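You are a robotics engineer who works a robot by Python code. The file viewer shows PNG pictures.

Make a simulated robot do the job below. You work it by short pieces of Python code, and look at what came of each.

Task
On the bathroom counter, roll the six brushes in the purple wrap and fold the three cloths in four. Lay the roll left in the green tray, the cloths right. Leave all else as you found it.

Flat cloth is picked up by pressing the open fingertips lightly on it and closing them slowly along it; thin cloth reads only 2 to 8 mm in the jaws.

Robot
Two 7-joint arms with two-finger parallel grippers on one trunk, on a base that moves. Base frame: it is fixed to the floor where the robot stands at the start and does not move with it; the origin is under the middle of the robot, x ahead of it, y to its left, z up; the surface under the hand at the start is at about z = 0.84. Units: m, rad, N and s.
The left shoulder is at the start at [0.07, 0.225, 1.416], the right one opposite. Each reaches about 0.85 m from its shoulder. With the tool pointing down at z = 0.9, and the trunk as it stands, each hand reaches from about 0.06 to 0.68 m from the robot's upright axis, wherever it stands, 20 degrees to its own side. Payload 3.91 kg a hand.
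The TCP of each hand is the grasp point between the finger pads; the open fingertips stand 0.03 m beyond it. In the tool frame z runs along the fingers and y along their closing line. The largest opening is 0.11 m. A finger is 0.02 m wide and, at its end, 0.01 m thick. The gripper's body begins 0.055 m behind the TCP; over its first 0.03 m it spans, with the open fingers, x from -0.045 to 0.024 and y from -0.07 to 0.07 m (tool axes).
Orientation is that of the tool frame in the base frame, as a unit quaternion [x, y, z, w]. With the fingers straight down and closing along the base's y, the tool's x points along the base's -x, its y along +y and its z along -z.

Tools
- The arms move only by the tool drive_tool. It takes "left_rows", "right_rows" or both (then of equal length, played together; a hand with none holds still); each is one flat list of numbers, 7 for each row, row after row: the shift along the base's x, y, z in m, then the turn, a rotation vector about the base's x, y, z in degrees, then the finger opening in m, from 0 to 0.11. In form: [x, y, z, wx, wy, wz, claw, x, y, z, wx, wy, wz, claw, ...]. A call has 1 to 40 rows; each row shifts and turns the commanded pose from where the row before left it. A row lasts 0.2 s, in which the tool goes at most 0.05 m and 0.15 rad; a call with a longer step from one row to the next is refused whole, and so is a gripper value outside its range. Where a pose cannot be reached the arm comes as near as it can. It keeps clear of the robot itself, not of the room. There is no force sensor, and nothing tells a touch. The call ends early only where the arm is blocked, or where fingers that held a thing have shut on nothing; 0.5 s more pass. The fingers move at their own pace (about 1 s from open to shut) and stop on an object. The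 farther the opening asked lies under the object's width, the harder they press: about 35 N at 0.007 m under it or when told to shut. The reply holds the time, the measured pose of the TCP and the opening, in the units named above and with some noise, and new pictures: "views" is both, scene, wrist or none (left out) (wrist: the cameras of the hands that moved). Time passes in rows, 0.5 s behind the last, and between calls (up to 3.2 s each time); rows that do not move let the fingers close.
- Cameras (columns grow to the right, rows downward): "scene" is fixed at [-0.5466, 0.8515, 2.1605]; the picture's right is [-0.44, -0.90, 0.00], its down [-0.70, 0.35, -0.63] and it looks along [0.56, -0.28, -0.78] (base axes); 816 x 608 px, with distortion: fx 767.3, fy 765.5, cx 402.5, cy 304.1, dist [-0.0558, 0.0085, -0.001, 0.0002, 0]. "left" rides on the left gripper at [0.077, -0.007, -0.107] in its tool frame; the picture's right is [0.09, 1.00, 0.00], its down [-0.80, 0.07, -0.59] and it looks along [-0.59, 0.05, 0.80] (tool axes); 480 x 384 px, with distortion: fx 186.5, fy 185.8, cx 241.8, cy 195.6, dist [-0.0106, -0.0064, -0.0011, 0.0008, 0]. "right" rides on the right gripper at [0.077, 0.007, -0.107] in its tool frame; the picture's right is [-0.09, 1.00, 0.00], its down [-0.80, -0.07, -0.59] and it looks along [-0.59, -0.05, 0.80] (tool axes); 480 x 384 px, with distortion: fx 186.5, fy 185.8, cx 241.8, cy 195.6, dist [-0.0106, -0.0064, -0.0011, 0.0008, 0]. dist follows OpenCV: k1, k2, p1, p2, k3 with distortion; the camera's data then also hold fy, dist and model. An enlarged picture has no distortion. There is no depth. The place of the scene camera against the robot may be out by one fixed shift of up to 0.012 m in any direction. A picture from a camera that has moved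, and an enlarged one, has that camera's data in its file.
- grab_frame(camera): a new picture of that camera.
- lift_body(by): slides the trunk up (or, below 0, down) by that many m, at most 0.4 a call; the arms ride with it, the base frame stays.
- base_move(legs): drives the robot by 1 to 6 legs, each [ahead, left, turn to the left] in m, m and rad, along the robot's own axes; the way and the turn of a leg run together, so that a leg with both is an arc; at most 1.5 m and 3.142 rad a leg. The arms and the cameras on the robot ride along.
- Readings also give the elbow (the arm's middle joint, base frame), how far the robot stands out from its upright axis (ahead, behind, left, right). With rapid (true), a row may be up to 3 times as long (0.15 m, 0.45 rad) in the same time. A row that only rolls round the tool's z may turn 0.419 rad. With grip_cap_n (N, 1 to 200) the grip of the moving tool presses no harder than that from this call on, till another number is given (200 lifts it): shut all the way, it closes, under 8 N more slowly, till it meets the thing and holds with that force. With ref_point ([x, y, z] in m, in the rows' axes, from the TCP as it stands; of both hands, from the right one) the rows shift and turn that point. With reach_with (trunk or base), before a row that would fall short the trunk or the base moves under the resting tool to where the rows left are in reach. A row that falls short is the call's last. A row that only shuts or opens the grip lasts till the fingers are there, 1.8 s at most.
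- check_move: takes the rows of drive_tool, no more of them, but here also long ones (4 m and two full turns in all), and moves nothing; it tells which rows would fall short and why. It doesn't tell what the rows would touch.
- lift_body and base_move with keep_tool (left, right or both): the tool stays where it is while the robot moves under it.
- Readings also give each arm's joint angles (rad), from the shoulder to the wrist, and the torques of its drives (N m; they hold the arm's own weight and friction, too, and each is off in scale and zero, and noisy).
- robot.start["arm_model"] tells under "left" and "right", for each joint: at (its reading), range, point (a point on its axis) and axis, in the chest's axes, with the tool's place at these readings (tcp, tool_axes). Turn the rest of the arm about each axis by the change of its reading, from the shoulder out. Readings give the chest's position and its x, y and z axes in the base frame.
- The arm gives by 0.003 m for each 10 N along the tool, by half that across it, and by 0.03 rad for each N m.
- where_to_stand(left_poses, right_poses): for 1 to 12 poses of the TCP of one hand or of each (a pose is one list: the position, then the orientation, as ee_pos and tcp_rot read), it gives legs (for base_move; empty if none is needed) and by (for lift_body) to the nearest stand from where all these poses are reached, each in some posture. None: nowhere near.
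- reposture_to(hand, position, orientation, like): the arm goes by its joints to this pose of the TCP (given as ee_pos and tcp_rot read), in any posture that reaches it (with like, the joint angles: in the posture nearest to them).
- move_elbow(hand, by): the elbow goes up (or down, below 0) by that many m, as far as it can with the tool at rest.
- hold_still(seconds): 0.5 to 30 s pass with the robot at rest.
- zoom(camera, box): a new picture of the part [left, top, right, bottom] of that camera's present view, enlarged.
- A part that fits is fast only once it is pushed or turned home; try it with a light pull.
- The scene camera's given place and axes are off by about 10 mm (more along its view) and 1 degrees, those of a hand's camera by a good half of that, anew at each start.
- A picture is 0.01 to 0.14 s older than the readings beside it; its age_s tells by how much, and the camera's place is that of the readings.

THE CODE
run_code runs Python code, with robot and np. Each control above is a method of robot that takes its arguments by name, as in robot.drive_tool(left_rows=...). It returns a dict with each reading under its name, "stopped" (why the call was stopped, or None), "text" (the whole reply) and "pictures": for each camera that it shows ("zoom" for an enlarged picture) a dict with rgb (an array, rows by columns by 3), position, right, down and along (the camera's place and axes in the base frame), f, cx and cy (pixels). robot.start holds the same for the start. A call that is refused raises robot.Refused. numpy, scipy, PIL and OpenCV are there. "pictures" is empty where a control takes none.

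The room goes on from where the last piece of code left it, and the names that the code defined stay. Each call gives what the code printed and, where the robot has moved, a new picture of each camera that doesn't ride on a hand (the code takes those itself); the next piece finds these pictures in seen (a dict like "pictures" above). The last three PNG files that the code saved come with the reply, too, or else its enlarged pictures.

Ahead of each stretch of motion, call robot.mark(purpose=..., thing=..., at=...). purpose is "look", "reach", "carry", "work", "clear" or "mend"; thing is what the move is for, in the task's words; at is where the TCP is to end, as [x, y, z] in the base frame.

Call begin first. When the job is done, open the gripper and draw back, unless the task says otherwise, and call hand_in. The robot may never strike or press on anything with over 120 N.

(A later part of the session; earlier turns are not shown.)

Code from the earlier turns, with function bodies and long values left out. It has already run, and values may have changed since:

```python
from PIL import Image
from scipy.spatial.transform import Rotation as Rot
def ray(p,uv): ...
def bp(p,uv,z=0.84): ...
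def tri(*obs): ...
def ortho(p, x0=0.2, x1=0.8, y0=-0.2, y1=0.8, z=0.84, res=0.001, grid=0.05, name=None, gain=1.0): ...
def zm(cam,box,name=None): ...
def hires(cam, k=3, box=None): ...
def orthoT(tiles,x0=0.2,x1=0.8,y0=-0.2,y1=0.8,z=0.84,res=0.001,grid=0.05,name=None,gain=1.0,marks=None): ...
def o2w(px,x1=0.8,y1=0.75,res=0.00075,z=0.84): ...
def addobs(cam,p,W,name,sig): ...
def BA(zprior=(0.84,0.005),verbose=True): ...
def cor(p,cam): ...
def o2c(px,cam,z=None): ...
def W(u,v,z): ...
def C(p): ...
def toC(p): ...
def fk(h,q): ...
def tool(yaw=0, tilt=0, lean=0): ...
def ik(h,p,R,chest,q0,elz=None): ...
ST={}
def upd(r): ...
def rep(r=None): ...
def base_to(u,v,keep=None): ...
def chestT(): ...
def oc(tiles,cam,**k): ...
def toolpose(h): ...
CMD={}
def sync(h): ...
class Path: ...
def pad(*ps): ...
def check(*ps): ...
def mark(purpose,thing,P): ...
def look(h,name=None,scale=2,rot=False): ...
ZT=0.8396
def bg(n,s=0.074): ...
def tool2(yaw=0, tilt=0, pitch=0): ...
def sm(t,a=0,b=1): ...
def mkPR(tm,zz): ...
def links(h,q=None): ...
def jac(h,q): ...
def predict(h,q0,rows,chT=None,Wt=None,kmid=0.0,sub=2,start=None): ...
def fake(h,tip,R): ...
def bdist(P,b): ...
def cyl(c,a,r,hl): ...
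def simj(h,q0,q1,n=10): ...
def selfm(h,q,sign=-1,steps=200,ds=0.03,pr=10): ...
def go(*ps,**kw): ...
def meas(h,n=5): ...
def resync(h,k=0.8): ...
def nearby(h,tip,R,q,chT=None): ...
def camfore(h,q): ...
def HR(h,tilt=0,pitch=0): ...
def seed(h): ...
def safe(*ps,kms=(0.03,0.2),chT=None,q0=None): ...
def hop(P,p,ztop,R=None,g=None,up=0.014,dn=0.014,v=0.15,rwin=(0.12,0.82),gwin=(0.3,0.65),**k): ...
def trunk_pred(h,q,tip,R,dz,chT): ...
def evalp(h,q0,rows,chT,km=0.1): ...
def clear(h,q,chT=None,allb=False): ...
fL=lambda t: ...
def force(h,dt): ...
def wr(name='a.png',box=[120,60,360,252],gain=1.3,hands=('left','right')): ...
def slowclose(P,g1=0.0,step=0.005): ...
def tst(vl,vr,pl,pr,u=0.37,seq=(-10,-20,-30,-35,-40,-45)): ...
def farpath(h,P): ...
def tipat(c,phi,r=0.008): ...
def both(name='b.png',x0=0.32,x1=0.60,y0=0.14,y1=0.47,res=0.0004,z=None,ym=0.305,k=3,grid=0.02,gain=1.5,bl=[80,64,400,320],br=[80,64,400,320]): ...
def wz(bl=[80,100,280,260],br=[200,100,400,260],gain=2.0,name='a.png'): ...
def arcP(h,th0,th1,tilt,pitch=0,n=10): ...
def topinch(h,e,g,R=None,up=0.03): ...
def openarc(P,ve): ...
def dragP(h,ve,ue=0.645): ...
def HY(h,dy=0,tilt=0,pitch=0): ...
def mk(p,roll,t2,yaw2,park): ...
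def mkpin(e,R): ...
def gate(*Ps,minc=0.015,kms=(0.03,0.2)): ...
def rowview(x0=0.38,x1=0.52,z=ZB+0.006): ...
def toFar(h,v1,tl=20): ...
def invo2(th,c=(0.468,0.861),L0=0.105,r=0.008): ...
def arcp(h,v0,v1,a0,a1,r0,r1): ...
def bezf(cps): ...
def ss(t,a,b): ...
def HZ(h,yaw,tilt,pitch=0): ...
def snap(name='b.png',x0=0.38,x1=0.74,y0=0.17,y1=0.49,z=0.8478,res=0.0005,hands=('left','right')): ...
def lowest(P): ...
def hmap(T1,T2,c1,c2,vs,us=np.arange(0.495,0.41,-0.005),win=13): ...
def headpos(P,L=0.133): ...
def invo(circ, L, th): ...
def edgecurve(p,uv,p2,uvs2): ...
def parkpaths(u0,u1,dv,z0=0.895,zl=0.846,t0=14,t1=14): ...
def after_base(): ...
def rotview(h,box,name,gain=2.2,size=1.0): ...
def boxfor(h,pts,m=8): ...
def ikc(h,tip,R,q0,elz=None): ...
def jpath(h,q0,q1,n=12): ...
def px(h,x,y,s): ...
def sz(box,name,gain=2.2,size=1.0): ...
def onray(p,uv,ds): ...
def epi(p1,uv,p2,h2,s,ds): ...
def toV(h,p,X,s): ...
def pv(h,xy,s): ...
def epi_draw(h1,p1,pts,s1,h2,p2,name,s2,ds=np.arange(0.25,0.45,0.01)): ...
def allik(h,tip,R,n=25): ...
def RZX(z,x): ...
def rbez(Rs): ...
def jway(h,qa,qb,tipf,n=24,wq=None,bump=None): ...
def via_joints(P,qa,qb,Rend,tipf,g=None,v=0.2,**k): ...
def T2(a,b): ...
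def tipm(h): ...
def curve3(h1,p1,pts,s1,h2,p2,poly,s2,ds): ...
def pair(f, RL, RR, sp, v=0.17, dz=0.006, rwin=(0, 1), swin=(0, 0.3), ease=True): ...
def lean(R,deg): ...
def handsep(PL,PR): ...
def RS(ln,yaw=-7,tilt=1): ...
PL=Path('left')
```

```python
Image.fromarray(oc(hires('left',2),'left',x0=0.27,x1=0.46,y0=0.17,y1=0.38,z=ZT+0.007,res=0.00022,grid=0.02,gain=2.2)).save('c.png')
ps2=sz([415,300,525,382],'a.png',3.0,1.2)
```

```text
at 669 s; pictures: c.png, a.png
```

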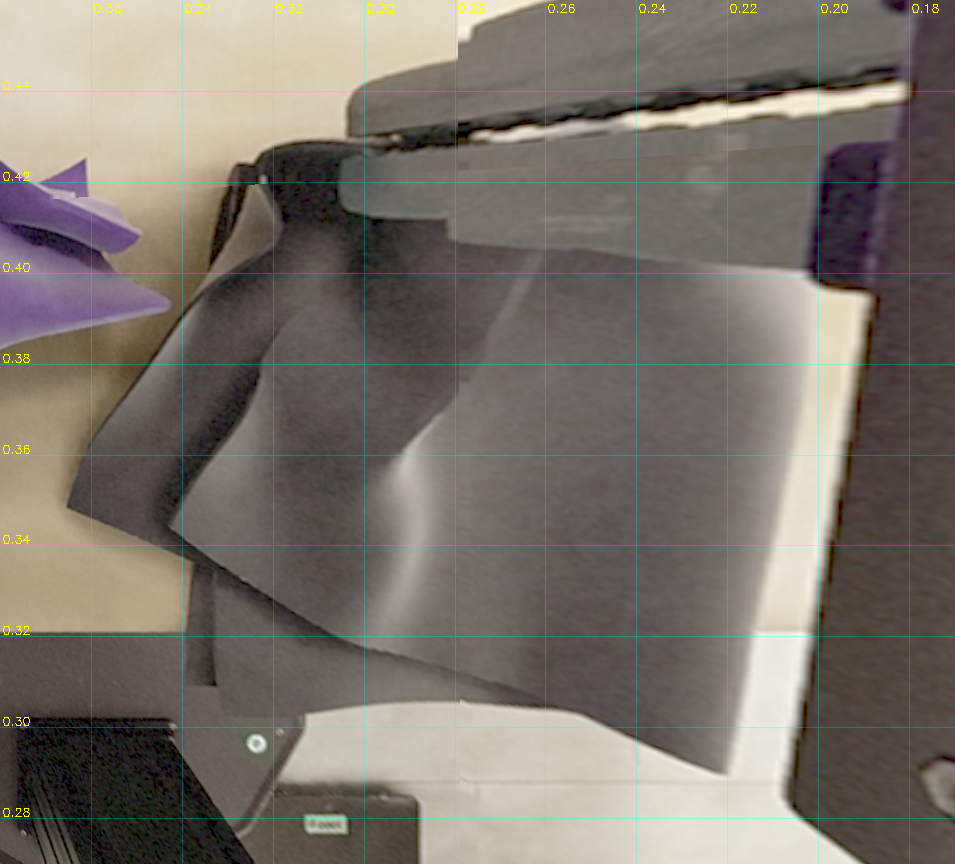

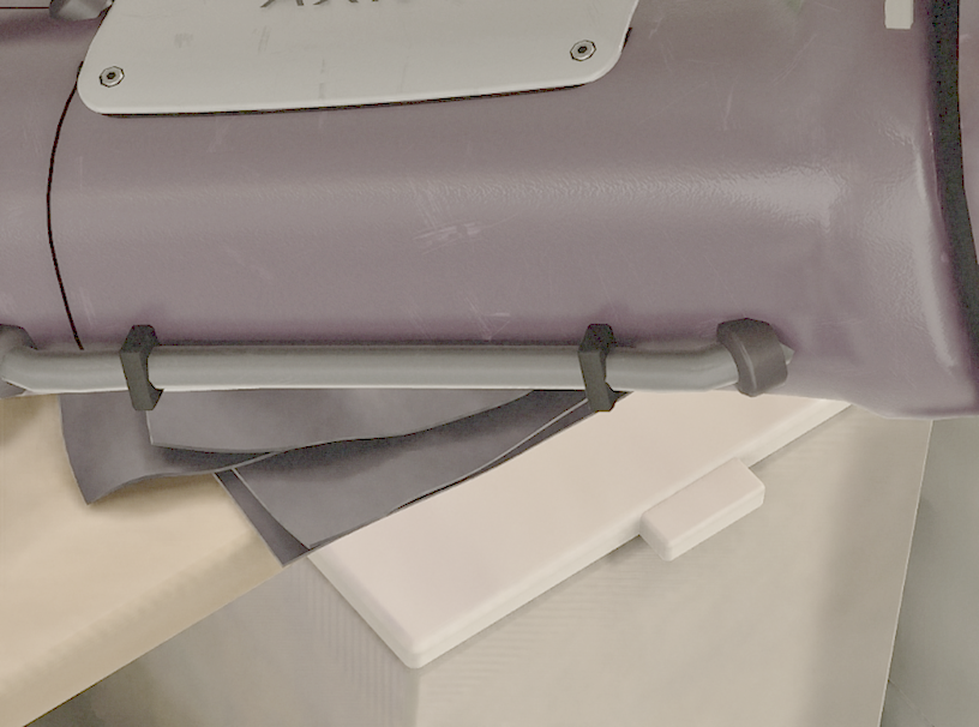

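```python
PL=Path('left'); PL.curve(bezf([PL.p,(0.41,0.308,0.866),(0.400,0.308,0.856)]),HZ('left',-3,8,8),v=0.06)
PL._add(PL.p+[0.002,0,0],PL.R,0.036); PL._add(PL.p+[0.005,0,0],PL.R,0.036); PL._add(PL.p+[0.006,0,0],PL.R,0.036)
PL.curve(bezf([PL.p,PL.p+[0.012,0,0.002],PL.p+[0.012,-0.005,0.03],(0.41,0.27,0.885)]),HZ('left',-5,8,4),0.04,v=0.1,ease=(False,True))
print(lowest(PL))
if gate(PL,minc=0.018):
    mark('mend','grey cloth: match the far folds',PL)
    go(PL,grip_cap_n=200)
    pl,iml=rotview('left',[110,40,350,232],'b.png',size=2,gain=2.6)
    Image.fromarray(oc(hires('left',2),'left',x0=0.27,x1=0.46,y0=0.17,y1=0.38,z=ZT+0.010,res=0.00025,grid=0.02,gain=2.2)).save('c.png')
```

```text
[22, 21, 17, 14, 11, 11, 11, 25, 36, 40, 41]
left 11 err 0.000 shel 0.040(j5,r8) cam 0.081 j6 -0.36..-0.21 |j5| 1.17 end [ 1.16  0.7  -1.55  1.6  -1.17 -0.36  0.72]
left 11 err 0.000 shel 0.038(j5,r9) cam 0.081 j6 -0.48..-0.22 |j5| 1.27 end [ 0.98  0.68 -1.3   1.58 -1.27 -0.48  0.63]
11 rows: every row is in reach
["left joints allow a turn about the tool's z of: [4.189, -2.443]"]
left tip [0.4099 0.2687 0.8845] err mm [-0.1 -1.2 -0.5] deg [-0.1  0.2  0.1] g 0.0405 el [0.22 0.53 1.25] q [ 1.22  0.69 -1.63  1.62 -1.14 -0.33  0.76]
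rows 11 chest z 1.3398 clock 671.3 wall 10s 20:32
left clear 0.048 ('j5', 'shelf')
at 671 s; pictures: scene, b.png, c.png
```

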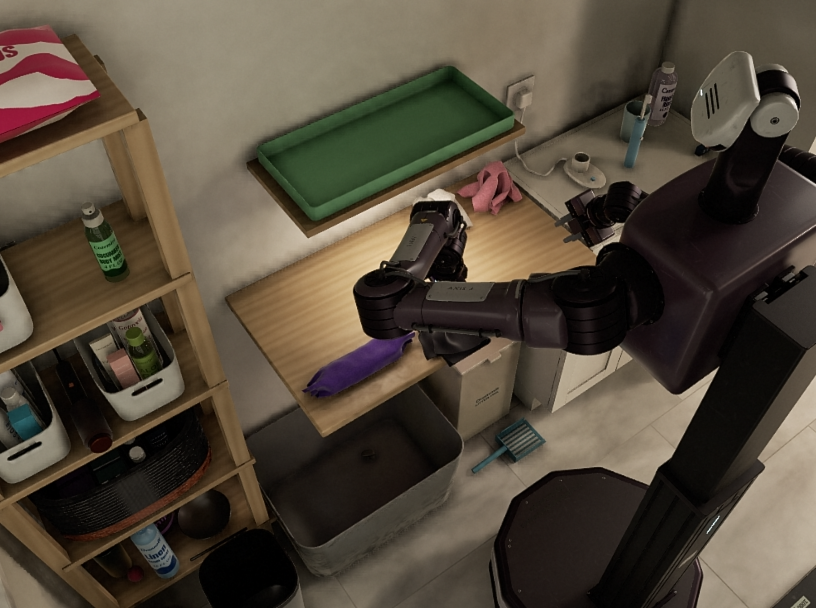

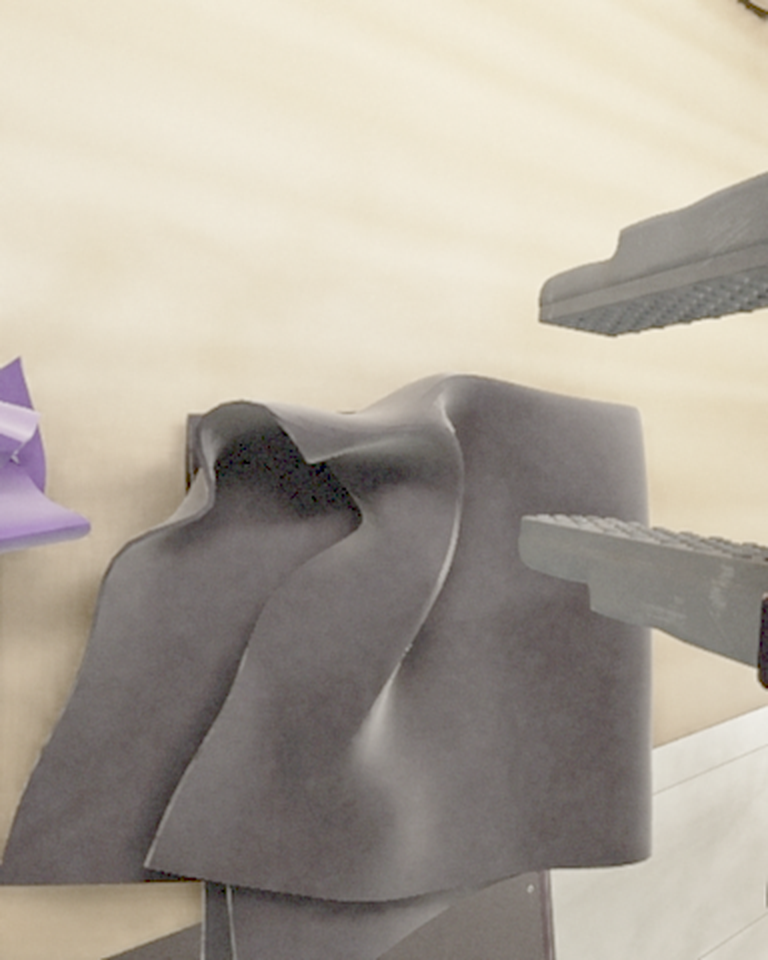

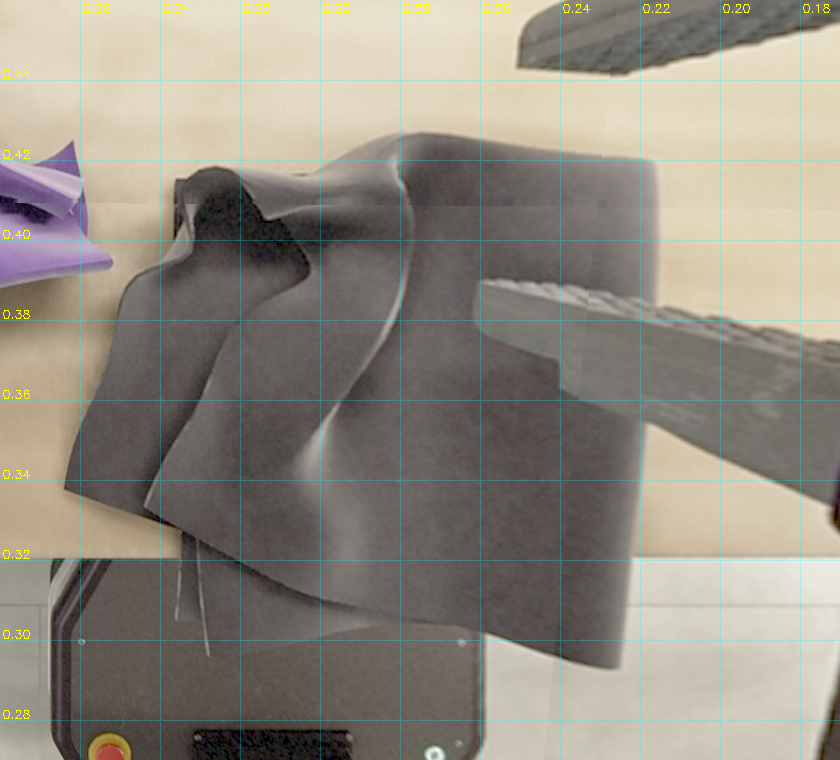

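```python
q0=np.array(ST['left_joint angles']); cT=chestT()
Rp=HZ('left',-4,-6,2); tp=(0.411,0.258,0.843)
for dz in (0,-0.1,-0.15):
    ch=(cT[0]+[0,0,dz],cT[1]); 
    qs=ik('left',ch[1].T@(CMD['left'][0]-ch[0]),Rot.from_matrix(ch[1].T)*CMD['left'][1],np.zeros(3),q0,None)[0]
    P=Path('left'); P.line(tp,Rp); Q,s=evalp('left',qs,P.rows,ch,0.1); print(dz,s,np.round(Q[-1],2))
for tl,pt in ((8,4),(20,0),(30,0),(20,-10)):
    q,e1,e2,pts=ikc('left',(0.41,0.265,0.885),HZ('left',-4,tl,pt),q0); print('--',tl,pt); selfm('left',q,-1,steps=200,ds=0.03,pr=25)
for q,pts in allik('left',tp,Rp,12): c=clear('left',q); print(np.round(q,2),np.round(pts[3],2),'%.3f'%c[0],c[1:])
```

```text
0 err 0.000 shel 0.000(j5,r3) cam 0.081 j6 -0.30..-0.17 |j5| 1.30 [ 1.17  0.43 -1.6   1.17 -1.3  -0.17  0.65]
-0.1 err 0.000 shel 0.000(j5,r4) cam 0.081 j6 -0.20..-0.02 |j5| 1.42 [ 1.4   0.51 -1.66  1.41 -1.42 -0.02  0.83]
-0.15 err 0.000 shel 0.004(j5,r4) cam 0.081 j6 -0.07..0.15 |j5| 1.43 [ 1.61  0.53 -1.8   1.51 -1.4   0.15  0.91]
-- 8 4
0 [ 1.2   0.68 -1.61  1.61 -1.14 -0.34  0.77] el [0.219 0.52  1.252] 0.046 ('j5', 'shelf')
25 [ 0.84  0.63 -1.09  1.55 -1.37 -0.6   0.6 ] el [0.185 0.509 1.179] 0.039 ('j5', 'shelf')
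36 [ 0.7   0.56 -0.86  1.53 -1.47 -0.73  0.53] el [0.169 0.493 1.148] 0.038 ('j5', 'shelf')
-- 20 0
0 [ 1.17  0.74 -1.67  1.77 -1.   -0.62  0.8 ] el [0.207 0.533 1.248] 0.090 ('j5', 'shelf')
25 [ 0.76  0.72 -1.14  1.75 -1.16 -0.82  0.58] el [0.161 0.53  1.175] 0.088 ('j5', 'shelf')
50 [ 0.4   0.54 -0.64  1.72 -1.27 -1.06  0.3 ] el [0.109 0.491 1.105] 0.101 ('body', 'counter')
75 [ 0.15  0.28 -0.27  1.74 -1.17 -1.31 -0.15] el [0.054 0.425 1.058] 0.101 ('body', 'counter')
100 [ 0.01  0.16 -0.19  1.81 -0.72 -1.41 -0.69] el [0.014 0.39  1.044] 0.101 ('body', 'counter')
125 [-0.05  0.1  -0.23  1.85 -0.18 -1.43 -1.2 ] el [-0.006  0.373  1.041] 0.101 ('body', 'counter')
150 [-0.06  0.05 -0.31  1.84  0.37 -1.42 -1.7 ] el [-0.007  0.355  1.04 ] 0.101 ('body', 'counter')
158 [-0.05  0.02 -0.33  1.83  0.55 -1.42 -1.86] el [-0.004  0.347  1.04 ] 0.101 ('body', 'counter')
-- 30 0
0 [ 1.15  0.81 -1.76  1.88 -0.73 -0.81  0.68] el [0.19  0.551 1.248] 0.084 ('body', 'counter')
25 [ 0.72  0.83 -1.25  1.88 -0.77 -0.93  0.38] el [0.137 0.555 1.182] 0.084 ('body', 'counter')
50 [ 0.31  0.71 -0.78  1.88 -0.72 -1.06  0.01] el [0.077 0.532 1.121] 0.084 ('body', 'counter')
75 [ 0.03  0.5  -0.48  1.9  -0.49 -1.16 -0.51] el [0.016 0.483 1.074] 0.084 ('body', 'counter')
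100 [-0.12  0.29 -0.36  1.92 -0.1  -1.21 -1.08] el [-0.025  0.425  1.051] 0.084 ('body', 'counter')
125 [-0.18  0.06 -0.3   1.91  0.31 -1.19 -1.65] el [-0.045  0.359  1.042] 0.084 ('body', 'counter')
129 [-0.19  0.02 -0.29  1.91  0.38 -1.18 -1.75] el [-0.047  0.347  1.042] 0.084 ('body', 'counter')
-- 20 -10
0 [ 1.21  0.57 -1.7   1.69 -1.23 -0.73  1.03] el [0.235 0.492 1.245] 0.082 ('j5', 'shelf')
25 [ 0.82  0.57 -1.19  1.65 -1.4  -0.99  0.81] el [0.188 0.491 1.167] 0.074 ('j5', 'shelf')
39 [ 0.62  0.5  -0.91  1.64 -1.47 -1.16  0.67] el [0.158 0.475 1.127] 0.078 ('j5', 'shelf')
[ 1.37  0.39 -1.97  1.24 -1.11  0.07  0.81] [0.27 0.44 1.28] 0.002 ('j5', 'shelf')
[ 0.25 -0.06 -0.23  1.39  0.32 -1.75 -1.72] [0.08 0.33 1.05] 0.065 ('j6', 'shelf')
[ 1.66  0.19 -2.56  1.36 -0.63  0.38  1.19] [0.29 0.39 1.35] 0.026 ('j5', 'shelf')
[ 1.66  0.19 -2.56  1.36 -0.63  0.38  1.19] [0.29 0.39 1.35] 0.026 ('j5', 'shelf')
[ 0.97  0.41 -1.22  1.11 -1.46 -0.44  0.52] [0.23 0.45 1.19] -0.003 ('fore', 'shelf')
[ 1.27  0.42 -1.78  1.21 -1.21 -0.04  0.72] [0.26 0.45 1.25] 0.000 ('j5', 'shelf')
at 671 s; pictures: none, as the robot has not moved
```

```python
PL=Path('left'); PL.line((0.41,0.262,0.885),HZ('left',-4,23,0),0.046)
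mark('reach','grey cloth: far folds',PL)
go(PL)
r=upd(robot.move_elbow(hand='left',by=-0.2)); print([l for l in r['text'].split('\n') if 'elbow' in l or 'stop' in l or 'short' in l]); rep()
ps2=sz([405,280,525,369],'a.png',3.0,1.2)
pl,iml=rotview('left',[110,40,350,232],'b.png',size=2,gain=2.6)
```

```text
["left joints allow a turn about the tool's z of: [4.189, -5.236]"]
left tip [0.4105 0.2619 0.8844] err mm [ 0.6 -0.2 -0.5] deg [0.1 0.2 0.1] g 0.0455 el [0.2  0.54 1.25] q [ 1.17  0.75 -1.69  1.81 -0.95 -0.69  0.8 ]
rows 4 chest z 1.3399 clock 673.3 wall 2s 20:34
left clear 0.098 ('body', 'counter')
['left_elbow: [-0.041, 0.423, 1.051]', 'right_elbow: [-0.029, -0.208, 1.062]']
left p [0.3979 0.2618 0.9123] z [ 0.383 -0.028 -0.923] y [ 0.92 -0.06  0.38] g 0.0455 el [0.02  0.425 1.051] q [ 0.04  0.27 -0.29  1.83 -0.77 -1.33 -0.51]
right p [ 0.3828 -0.0606  0.9444] z [ 0.572  0.049 -0.819] y [-0.82 -0.   -0.57] g 0.0299 el [-0.058 -0.202  1.062] q [-0.24  0.36 -0.19  2.08 -0.3  -1.14 -0.9 ]
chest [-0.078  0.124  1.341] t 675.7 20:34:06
at 676 s; pictures: scene, a.png, b.png
```

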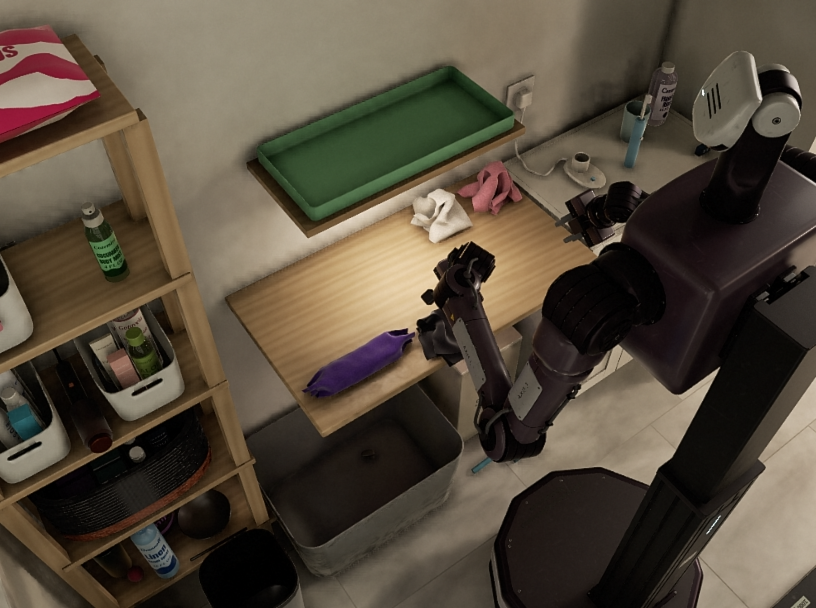

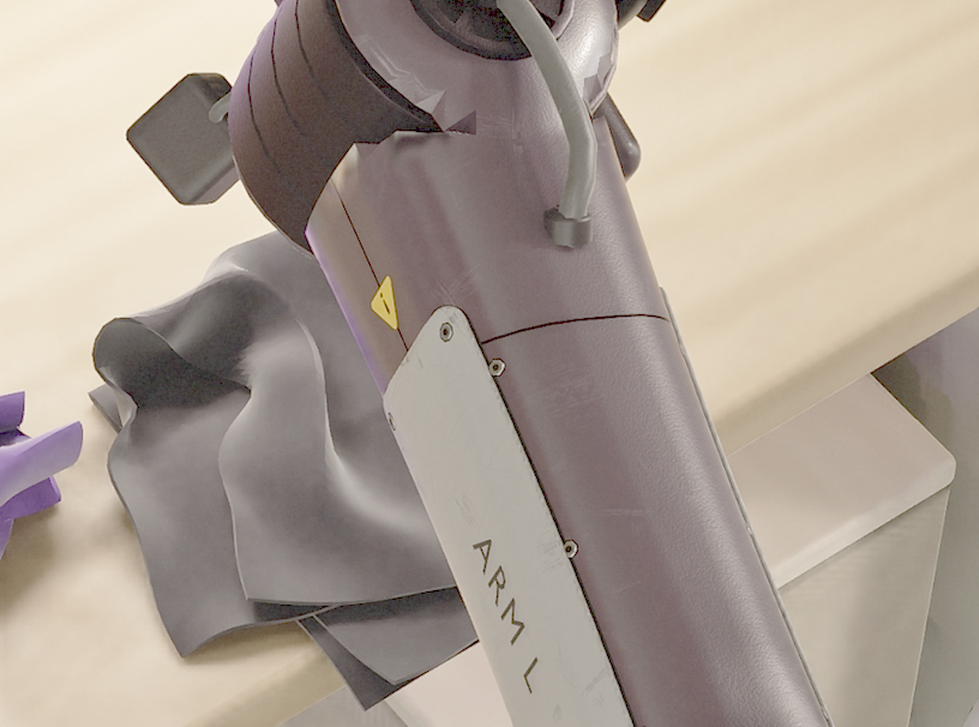

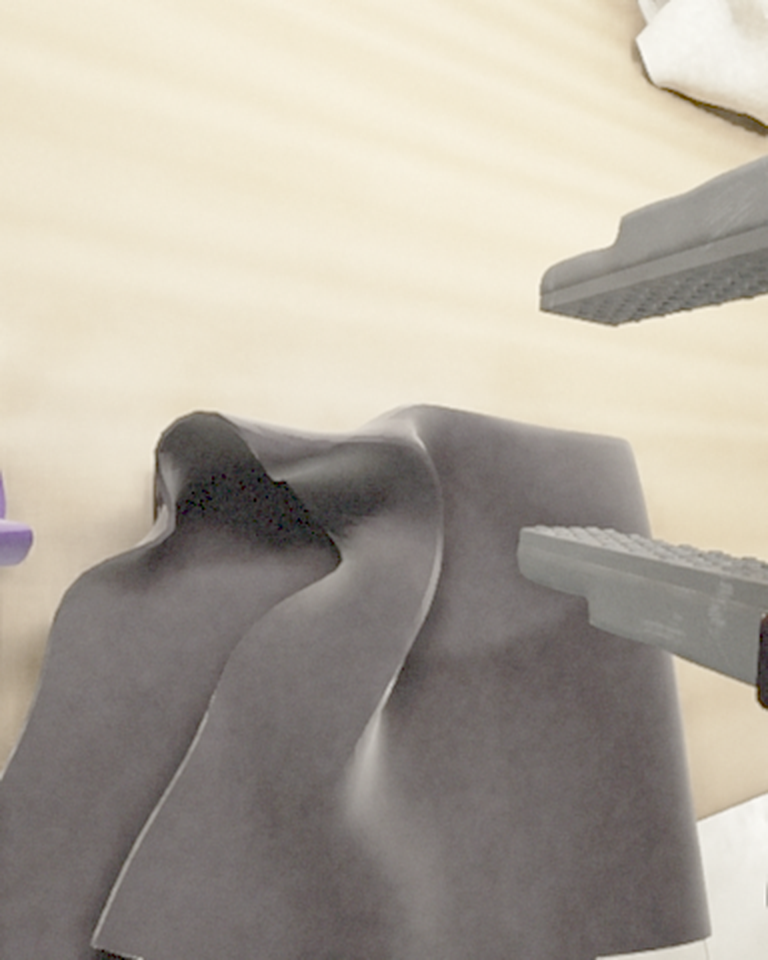

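```python
PL=Path('left'); Rp=HZ('left',-3,-8,1)
PL.curve(bezf([PL.p,(0.412,0.256,0.875),(0.412,0.255,0.8425)]),Rp,0.038,v=0.08,rwin=(0,0.7),gwin=(0,0.4))
print(lowest(PL))
if gate(PL,minc=0.018):
    mark('reach','grey cloth: far folds',PL)
    go(PL,grip_cap_n=200)
    pl,iml=rotview('left',[150,80,330,224],'c.png',size=1.6,gain=2.6)
    PL=Path('left'); PL.grip(0.0); go(PL,grip_cap_n=30)
    pl,iml=rotview('left',[130,70,330,230],'b.png',size=2,gain=2.6)
```

```text
[33, 33, 32, 28, 17, 5, -1]
left 7 err 0.000 shel 0.038(j6,r5) cam 0.043 j6 -1.86..-1.38 |j5| 0.96 end [ 0.34 -0.15  0.1   1.25 -0.85 -1.8  -0.8 ]
left 7 err 0.000 shel 0.039(j6,r5) cam 0.048 j6 -1.85..-1.38 |j5| 0.94 end [ 0.31 -0.14  0.04  1.29 -0.66 -1.78 -0.95]
7 rows: every row is in reach
["left joints allow a turn about the tool's z of: [0.873, -0.698]"]
left tip [0.4118 0.2546 0.8444] err mm [-0.1 -0.4  1.9] deg [-0.1  0.   0. ] g 0.0394 el [0.09 0.31 1.06] q [ 0.28 -0.13 -0.01  1.34 -0.51 -1.79 -1.06]
rows 7 chest z 1.3407 clock 678.0 wall 5s 20:34
left clear 0.054 ('j6', 'shelf')
["left joints allow a turn about the tool's z of: [0.873, -0.698]"]
left tip [0.4122 0.2548 0.8432] err mm [ 0.4 -0.3  0.7] deg [ 0.1  0.3 -0. ] g 0.0022 el [0.09 0.31 1.06] q [ 0.28 -0.13 -0.01  1.34 -0.51 -1.79 -1.06]
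rows 1 chest z 1.3406 clock 679.6 wall 8s 20:34
left clear 0.054 ('j6', 'shelf')
at 680 s; pictures: scene, c.png, b.png
```

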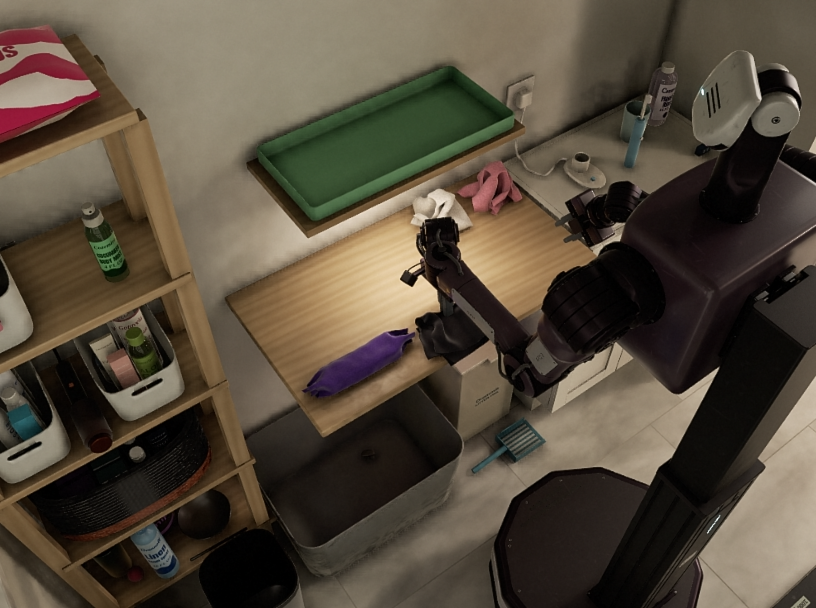

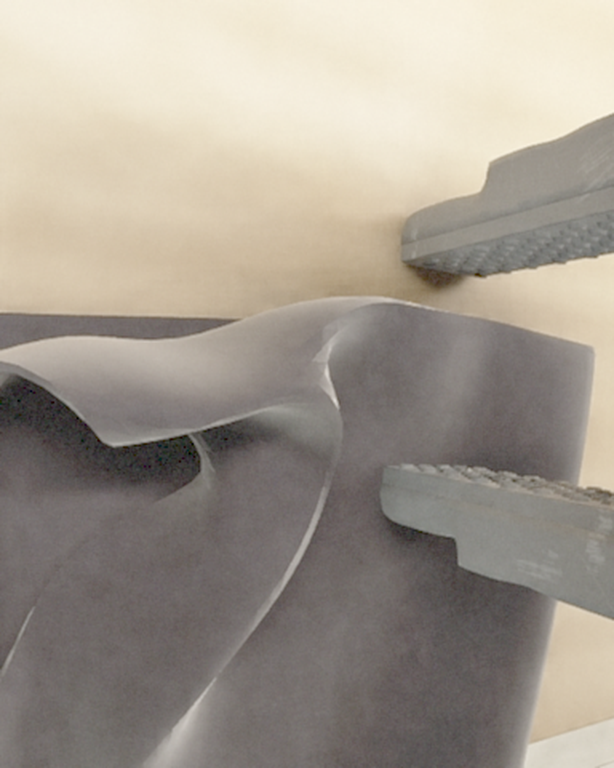

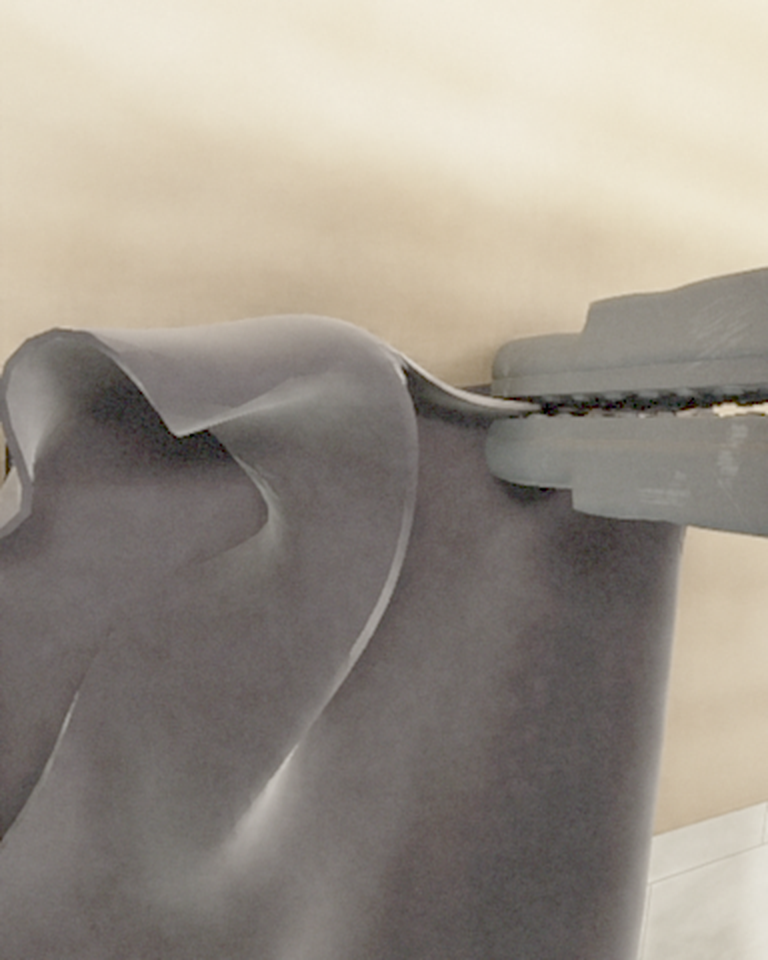

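```python
PL=Path('left'); PL._add(PL.p+[-0.003,0,0.004],HZ('left',-3,-5,1),0.018); PL.hold(1)
Rs=HZ('left',-15,4,0)
PL.curve(bezf([PL.p,PL.p+[0,0,0.04],(0.385,0.30,0.895),(0.366,0.321,0.88),(0.366,0.321,0.858)]),Rs,0.016,v=0.14,rwin=(0.1,0.9))
print(lowest(PL)); print(Rs.as_matrix()[:,1])
if gate(PL,minc=0.018):
    mark('mend','grey cloth: smooth the upper half square',PL)
    go(PL,grip_cap_n=200)
    pl,iml=rotview('left',[130,70,330,230],'b.png',size=2,gain=2.6)
    Image.fromarray(oc(hires('left',2),'left',x0=0.27,x1=0.46,y0=0.17,y1=0.38,z=ZT+0.005,res=0.00025,grid=0.02,gain=2.2)).save('c.png')
```

```text
[5, 5, 16, 33, 43, 41, 28, 17]
[ 0.96357288 -0.25818857  0.06975647]
left 8 err 0.000 shel 0.043(j6,r4) cam 0.058 j6 -1.83..-1.68 |j5| 0.67 end [-0.01 -0.1   0.14  1.75 -0.67 -1.68 -1.31]
left 8 err 0.000 shel 0.044(j6,r4) cam 0.059 j6 -1.82..-1.67 |j5| 0.54 end [-0.03 -0.08  0.1   1.76 -0.53 -1.67 -1.42]
8 rows: every row is in reach
["left joints allow a turn about the tool's z of: [1.222, -1.396]"]
left tip [0.366  0.3204 0.858 ] err mm [ 0.2 -0.6 -0. ] deg [ 0.1  0.3 -0.1] g 0.0176 el [0.01 0.32 1.04] q [-0.01 -0.11  0.14  1.75 -0.7  -1.69 -1.28]
rows 8 chest z 1.3406 clock 681.6 wall 8s 20:36
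left clear 0.102 ('body', 'counter')
at 682 s; pictures: scene, b.png, c.png
```

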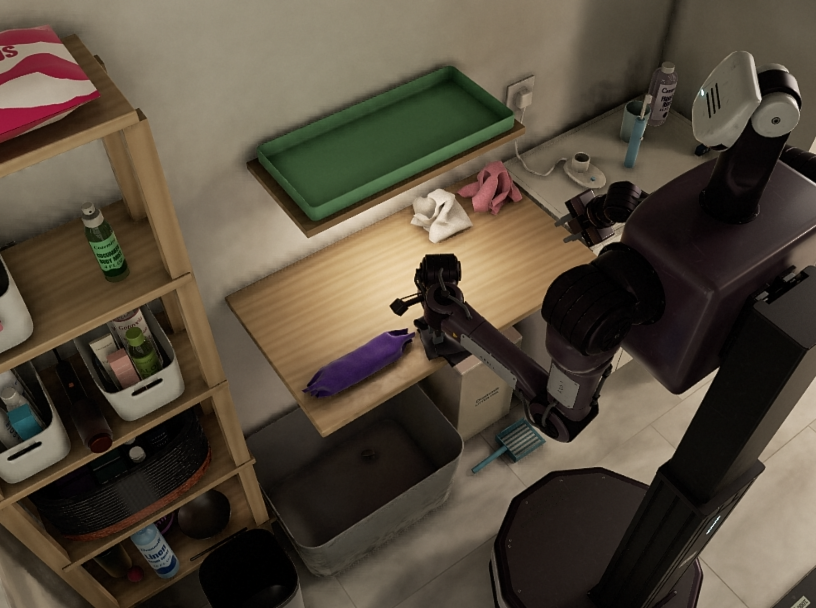

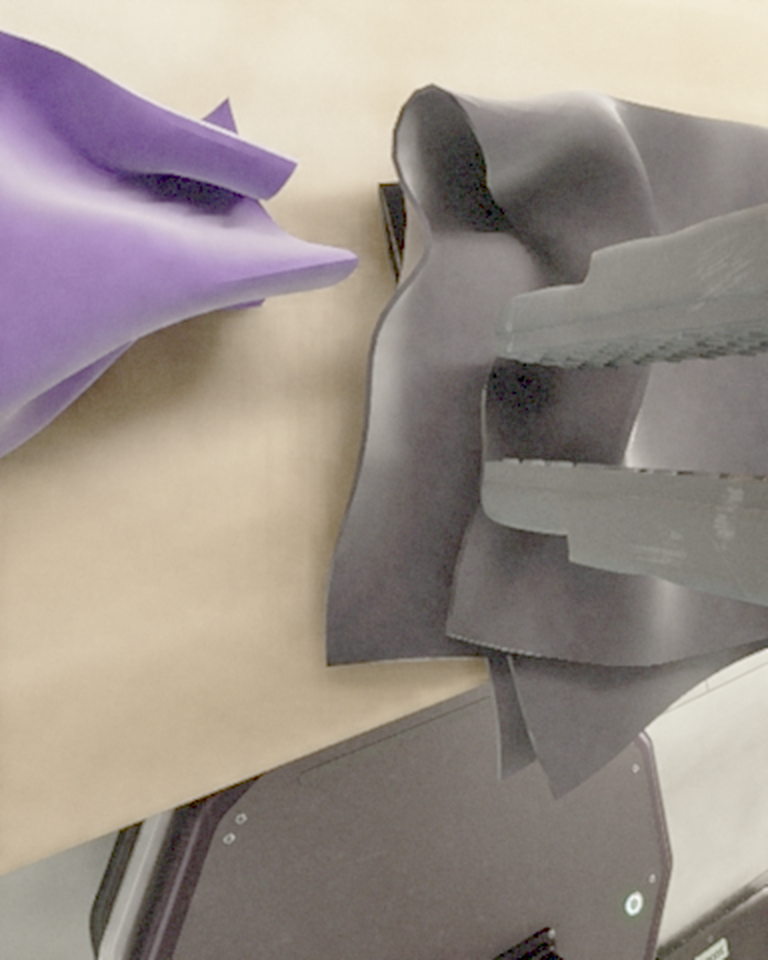

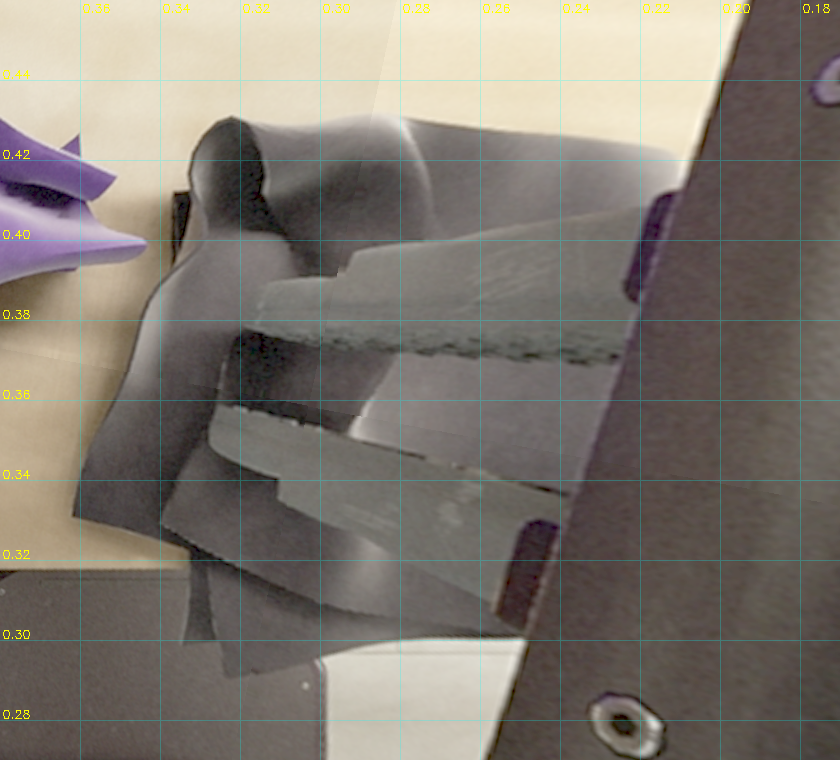

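```python
PL=Path('left'); zc=lambda g: ZT+0.0030+(g/2+0.01)*np.sin(np.radians(3.5))
PL.line((0.366,0.322,zc(0.016)),HZ('left',-15,3.5,0),v=0.06)
n=11
for k in range(1,n+1):
    t=k/n; g=0.016+(0.068-0.016)*t; gc=0.016+(0.068-0.016)*min(1,(k+1)/n)
    PL._add((0.366-0.005*t,0.322-0.013*t,zc(g)),HZ('left',-15+22*t,3.5,0),gc)
PL.hold(1)
print(lowest(PL))
if gate(PL,minc=0.018):
    mark('mend','grey cloth: smooth the upper half square',PL)
    go(PL,grip_cap_n=200)
    pl,iml=rotview('left',[90,50,370,274],'b.png',size=2,gain=2.6)
    ps2=sz([405,295,505,369],'a.png',3.0,1.2)
```

```text
[13, 7, 3, 3, 3, 3, 3, 3, 3, 3, 3, 3, 3, 3, 3]
left 15 err 0.000  cam 0.062 j6 -1.67..-1.64 |j5| 0.70 end [-0.05 -0.03  0.01  1.74 -0.47 -1.64 -0.99]
left 15 err 0.000  cam 0.065 j6 -1.67..-1.64 |j5| 0.68 end [-0.05 -0.02 -0.02  1.75 -0.36 -1.64 -1.07]
15 rows: every row is in reach
["left joints allow a turn about the tool's z of: [2.618, -5.411]"]
left tip [0.3606 0.3095 0.8466] err mm [-0.1  0.5  1.4] deg [-0.   0.6 -0.3] g 0.0667 el [-0.    0.34  1.04] q [-0.04 -0.04  0.02  1.74 -0.52 -1.66 -0.96]
rows 15 chest z 1.3406 clock 684.9 wall 17s 20:37
left clear 0.093 ('body', 'counter')
at 685 s; pictures: scene, b.png, a.png
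```

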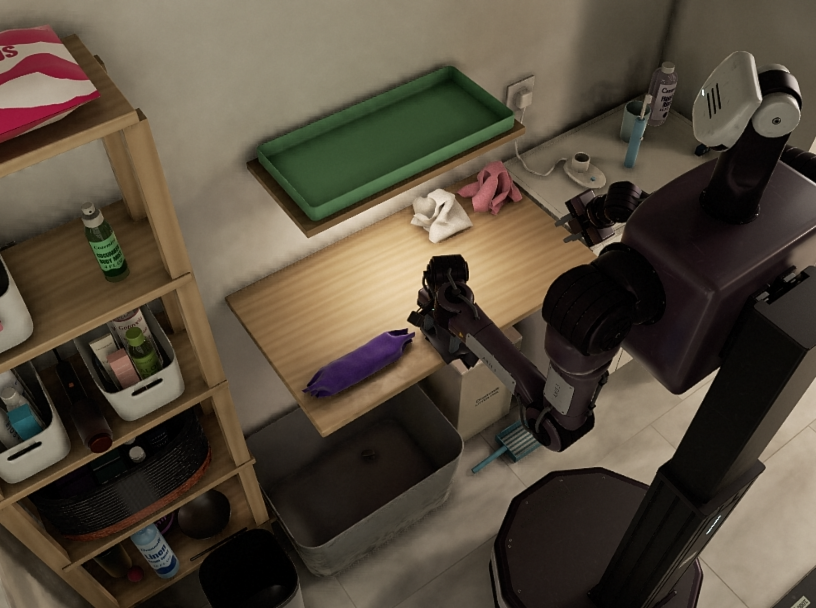

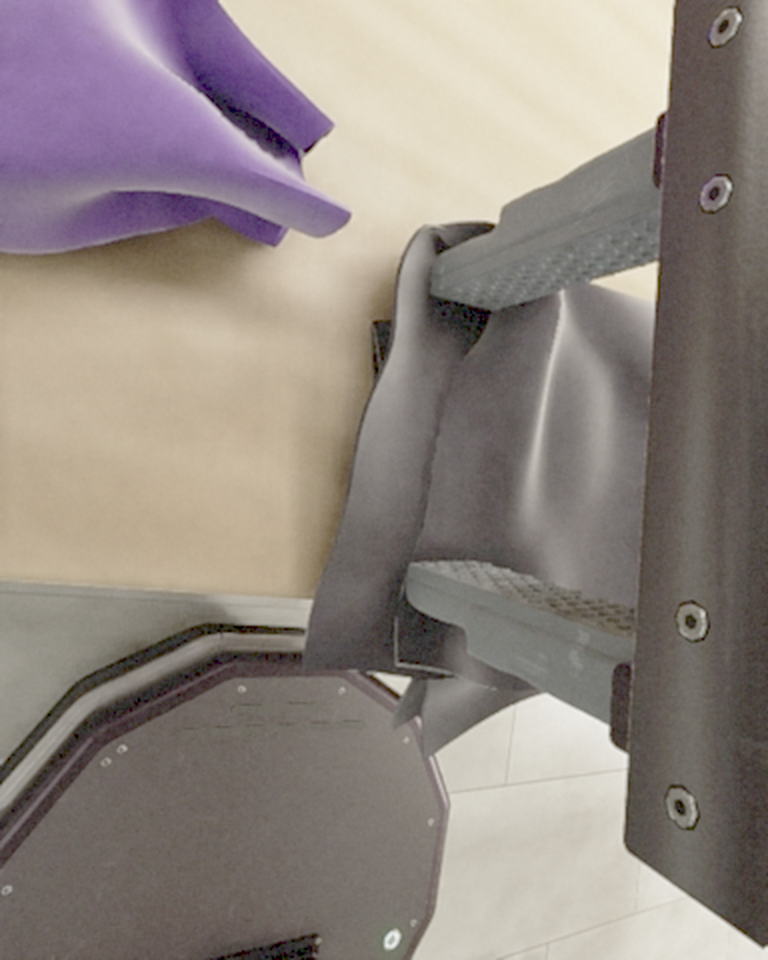

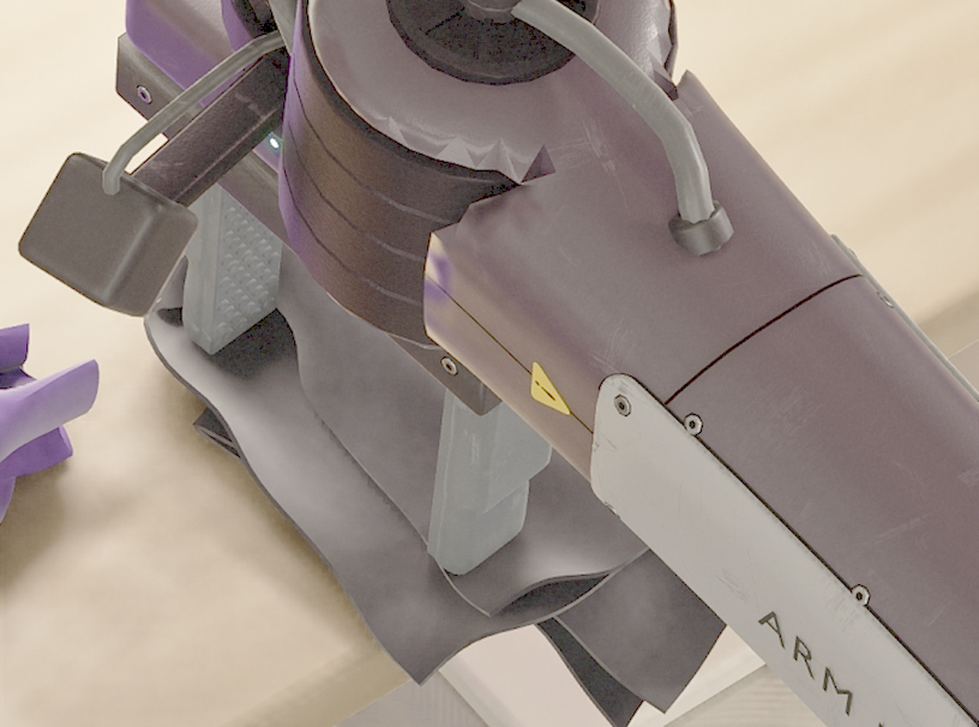

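```python
PL=Path('left')
Rh=HZ('left',0,72,3)
PL.curve(bezf([PL.p,PL.p+[0,0,0.05],(0.30,0.315,0.915),(0.255,0.325,0.885),(0.255,0.325,0.852)]),Rh,0.024,v=0.2,rwin=(0.1,0.9),gwin=(0.25,0.6))
print(lowest(PL))
if gate(PL,minc=0.018):
    mark('mend','grey cloth: upper near corners',PL)
    go(PL,grip_cap_n=200)
    pl,iml=rotview('left',[130,70,350,246],'b.png',size=2,gain=2.6)
    ps2=sz([405,285,525,374],'a.png',3.0,1.2)
```

```text
[20, 27, 32, 35, 37, 37, 34, 26, 16, 5, -9]
left 11 err 0.000  cam 0.059 j6 -1.69..0.04 |j5| 1.03 end [-0.47  0.75 -0.98  1.79  1.03  0.04 -1.01]
left 11 err 0.000  cam 0.060 j6 -1.69..0.03 |j5| 1.06 end [-0.45  0.76 -1.01  1.79  1.05  0.03 -1.  ]
11 rows: every row is in reach
["left joints allow a turn about the tool's z of: [2.094, -4.712]"]
left tip [0.2544 0.3257 0.8518] err mm [-0.6  0.6 -0.3] deg [ 0.2 -0.2  0. ] g 0.024 el [-0.12  0.54  1.13] q [-0.52  0.72 -0.92  1.8   1.    0.07 -1.04]
rows 11 chest z 1.341 clock 687.5 wall 8s 20:38
left clear 0.147 ('body', 'counter')
at 688 s; pictures: scene, b.png, a.png
```

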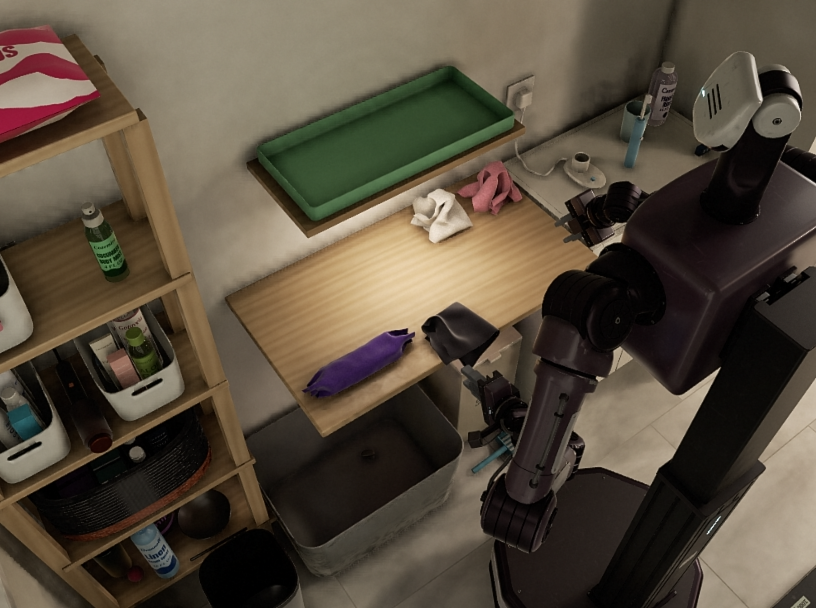

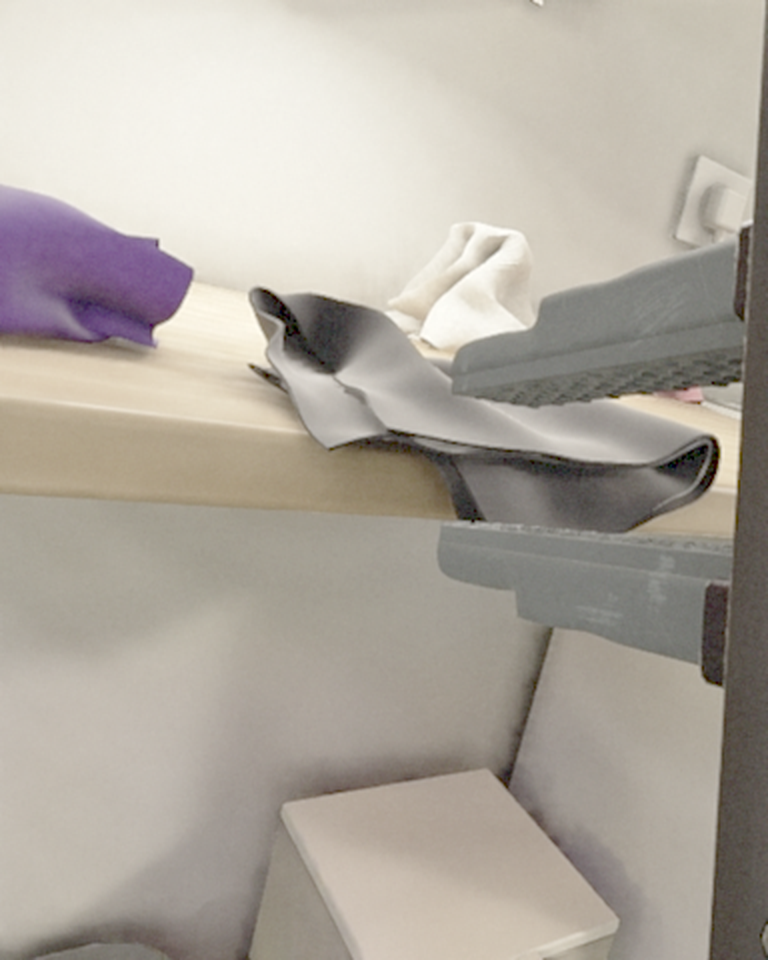

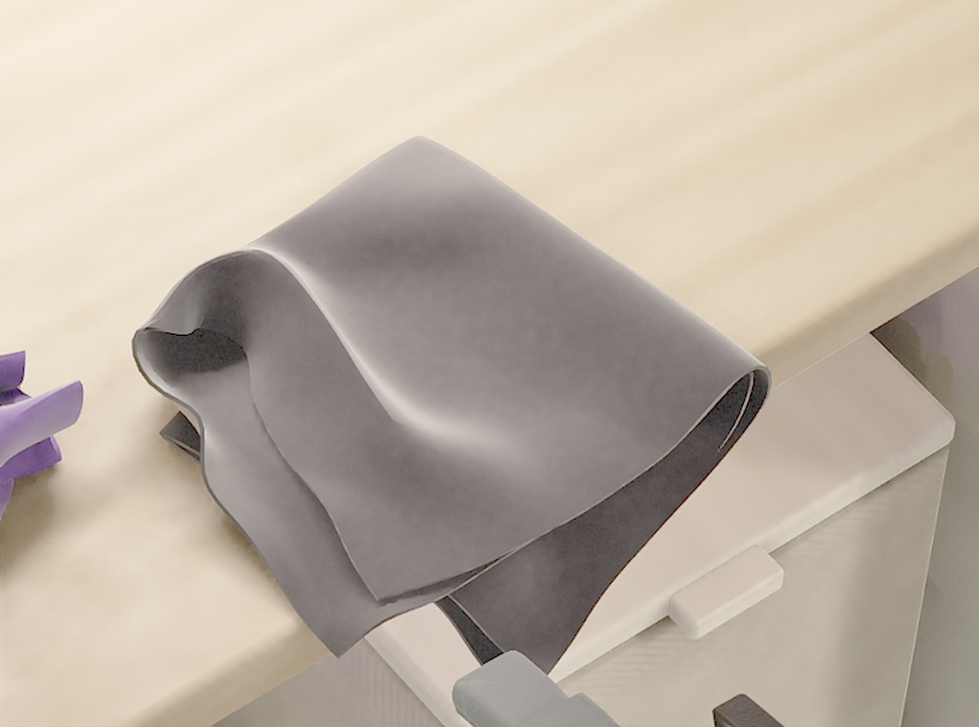

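```python
for n_,a,b in [('A',(338,658),(330,447)),('B',(378,600),(388,430)),('foldnear',(765,368),(712,437)),('lowfar',(162,433),(250,365)),('upfar',(140,332),(258,288)),('e34',(515,552),(490,450)),('ridge',(250,250),(345,302))]:
    print(n_,*T2(('scene',ps2,a,1.2),('left',pl,b,2)))
print('centre',C(bp(ps2,pv('scene',(420,137),1.2),0.85)))
for z in (0.83,0.82,0.81): print('D',z,C(bp(ps2,pv('scene',(550,672),1.2),z)))
print('lowedge',C(bp(ps2,pv('scene',(437,603),1.2),0.84)))
```

```text
A [0.30018253 0.33891404 0.83968222] 0.2
B [0.30617181 0.32186996 0.84431152] 0.2
foldnear [0.30136799 0.20236027 0.85722473] 7.8
lowfar [0.38277956 0.3344509  0.84236375] 0.3
upfar [0.39877679 0.33089115 0.86568861] 1.7
e34 [0.30043195 0.28788806 0.84366446] 15.6
ridge [0.4033895  0.29545216 0.86797059] 10.9
centre [0.41846182 0.22246682 0.85      ]
D 0.83 [0.27030532 0.29312272 0.83      ]
D 0.82 [0.27542087 0.28840324 0.82      ]
D 0.81 [0.28053642 0.28368377 0.81      ]
lowedge [0.29894443 0.30812448 0.84      ]
at 688 s; pictures: none, as the robot has not moved
```

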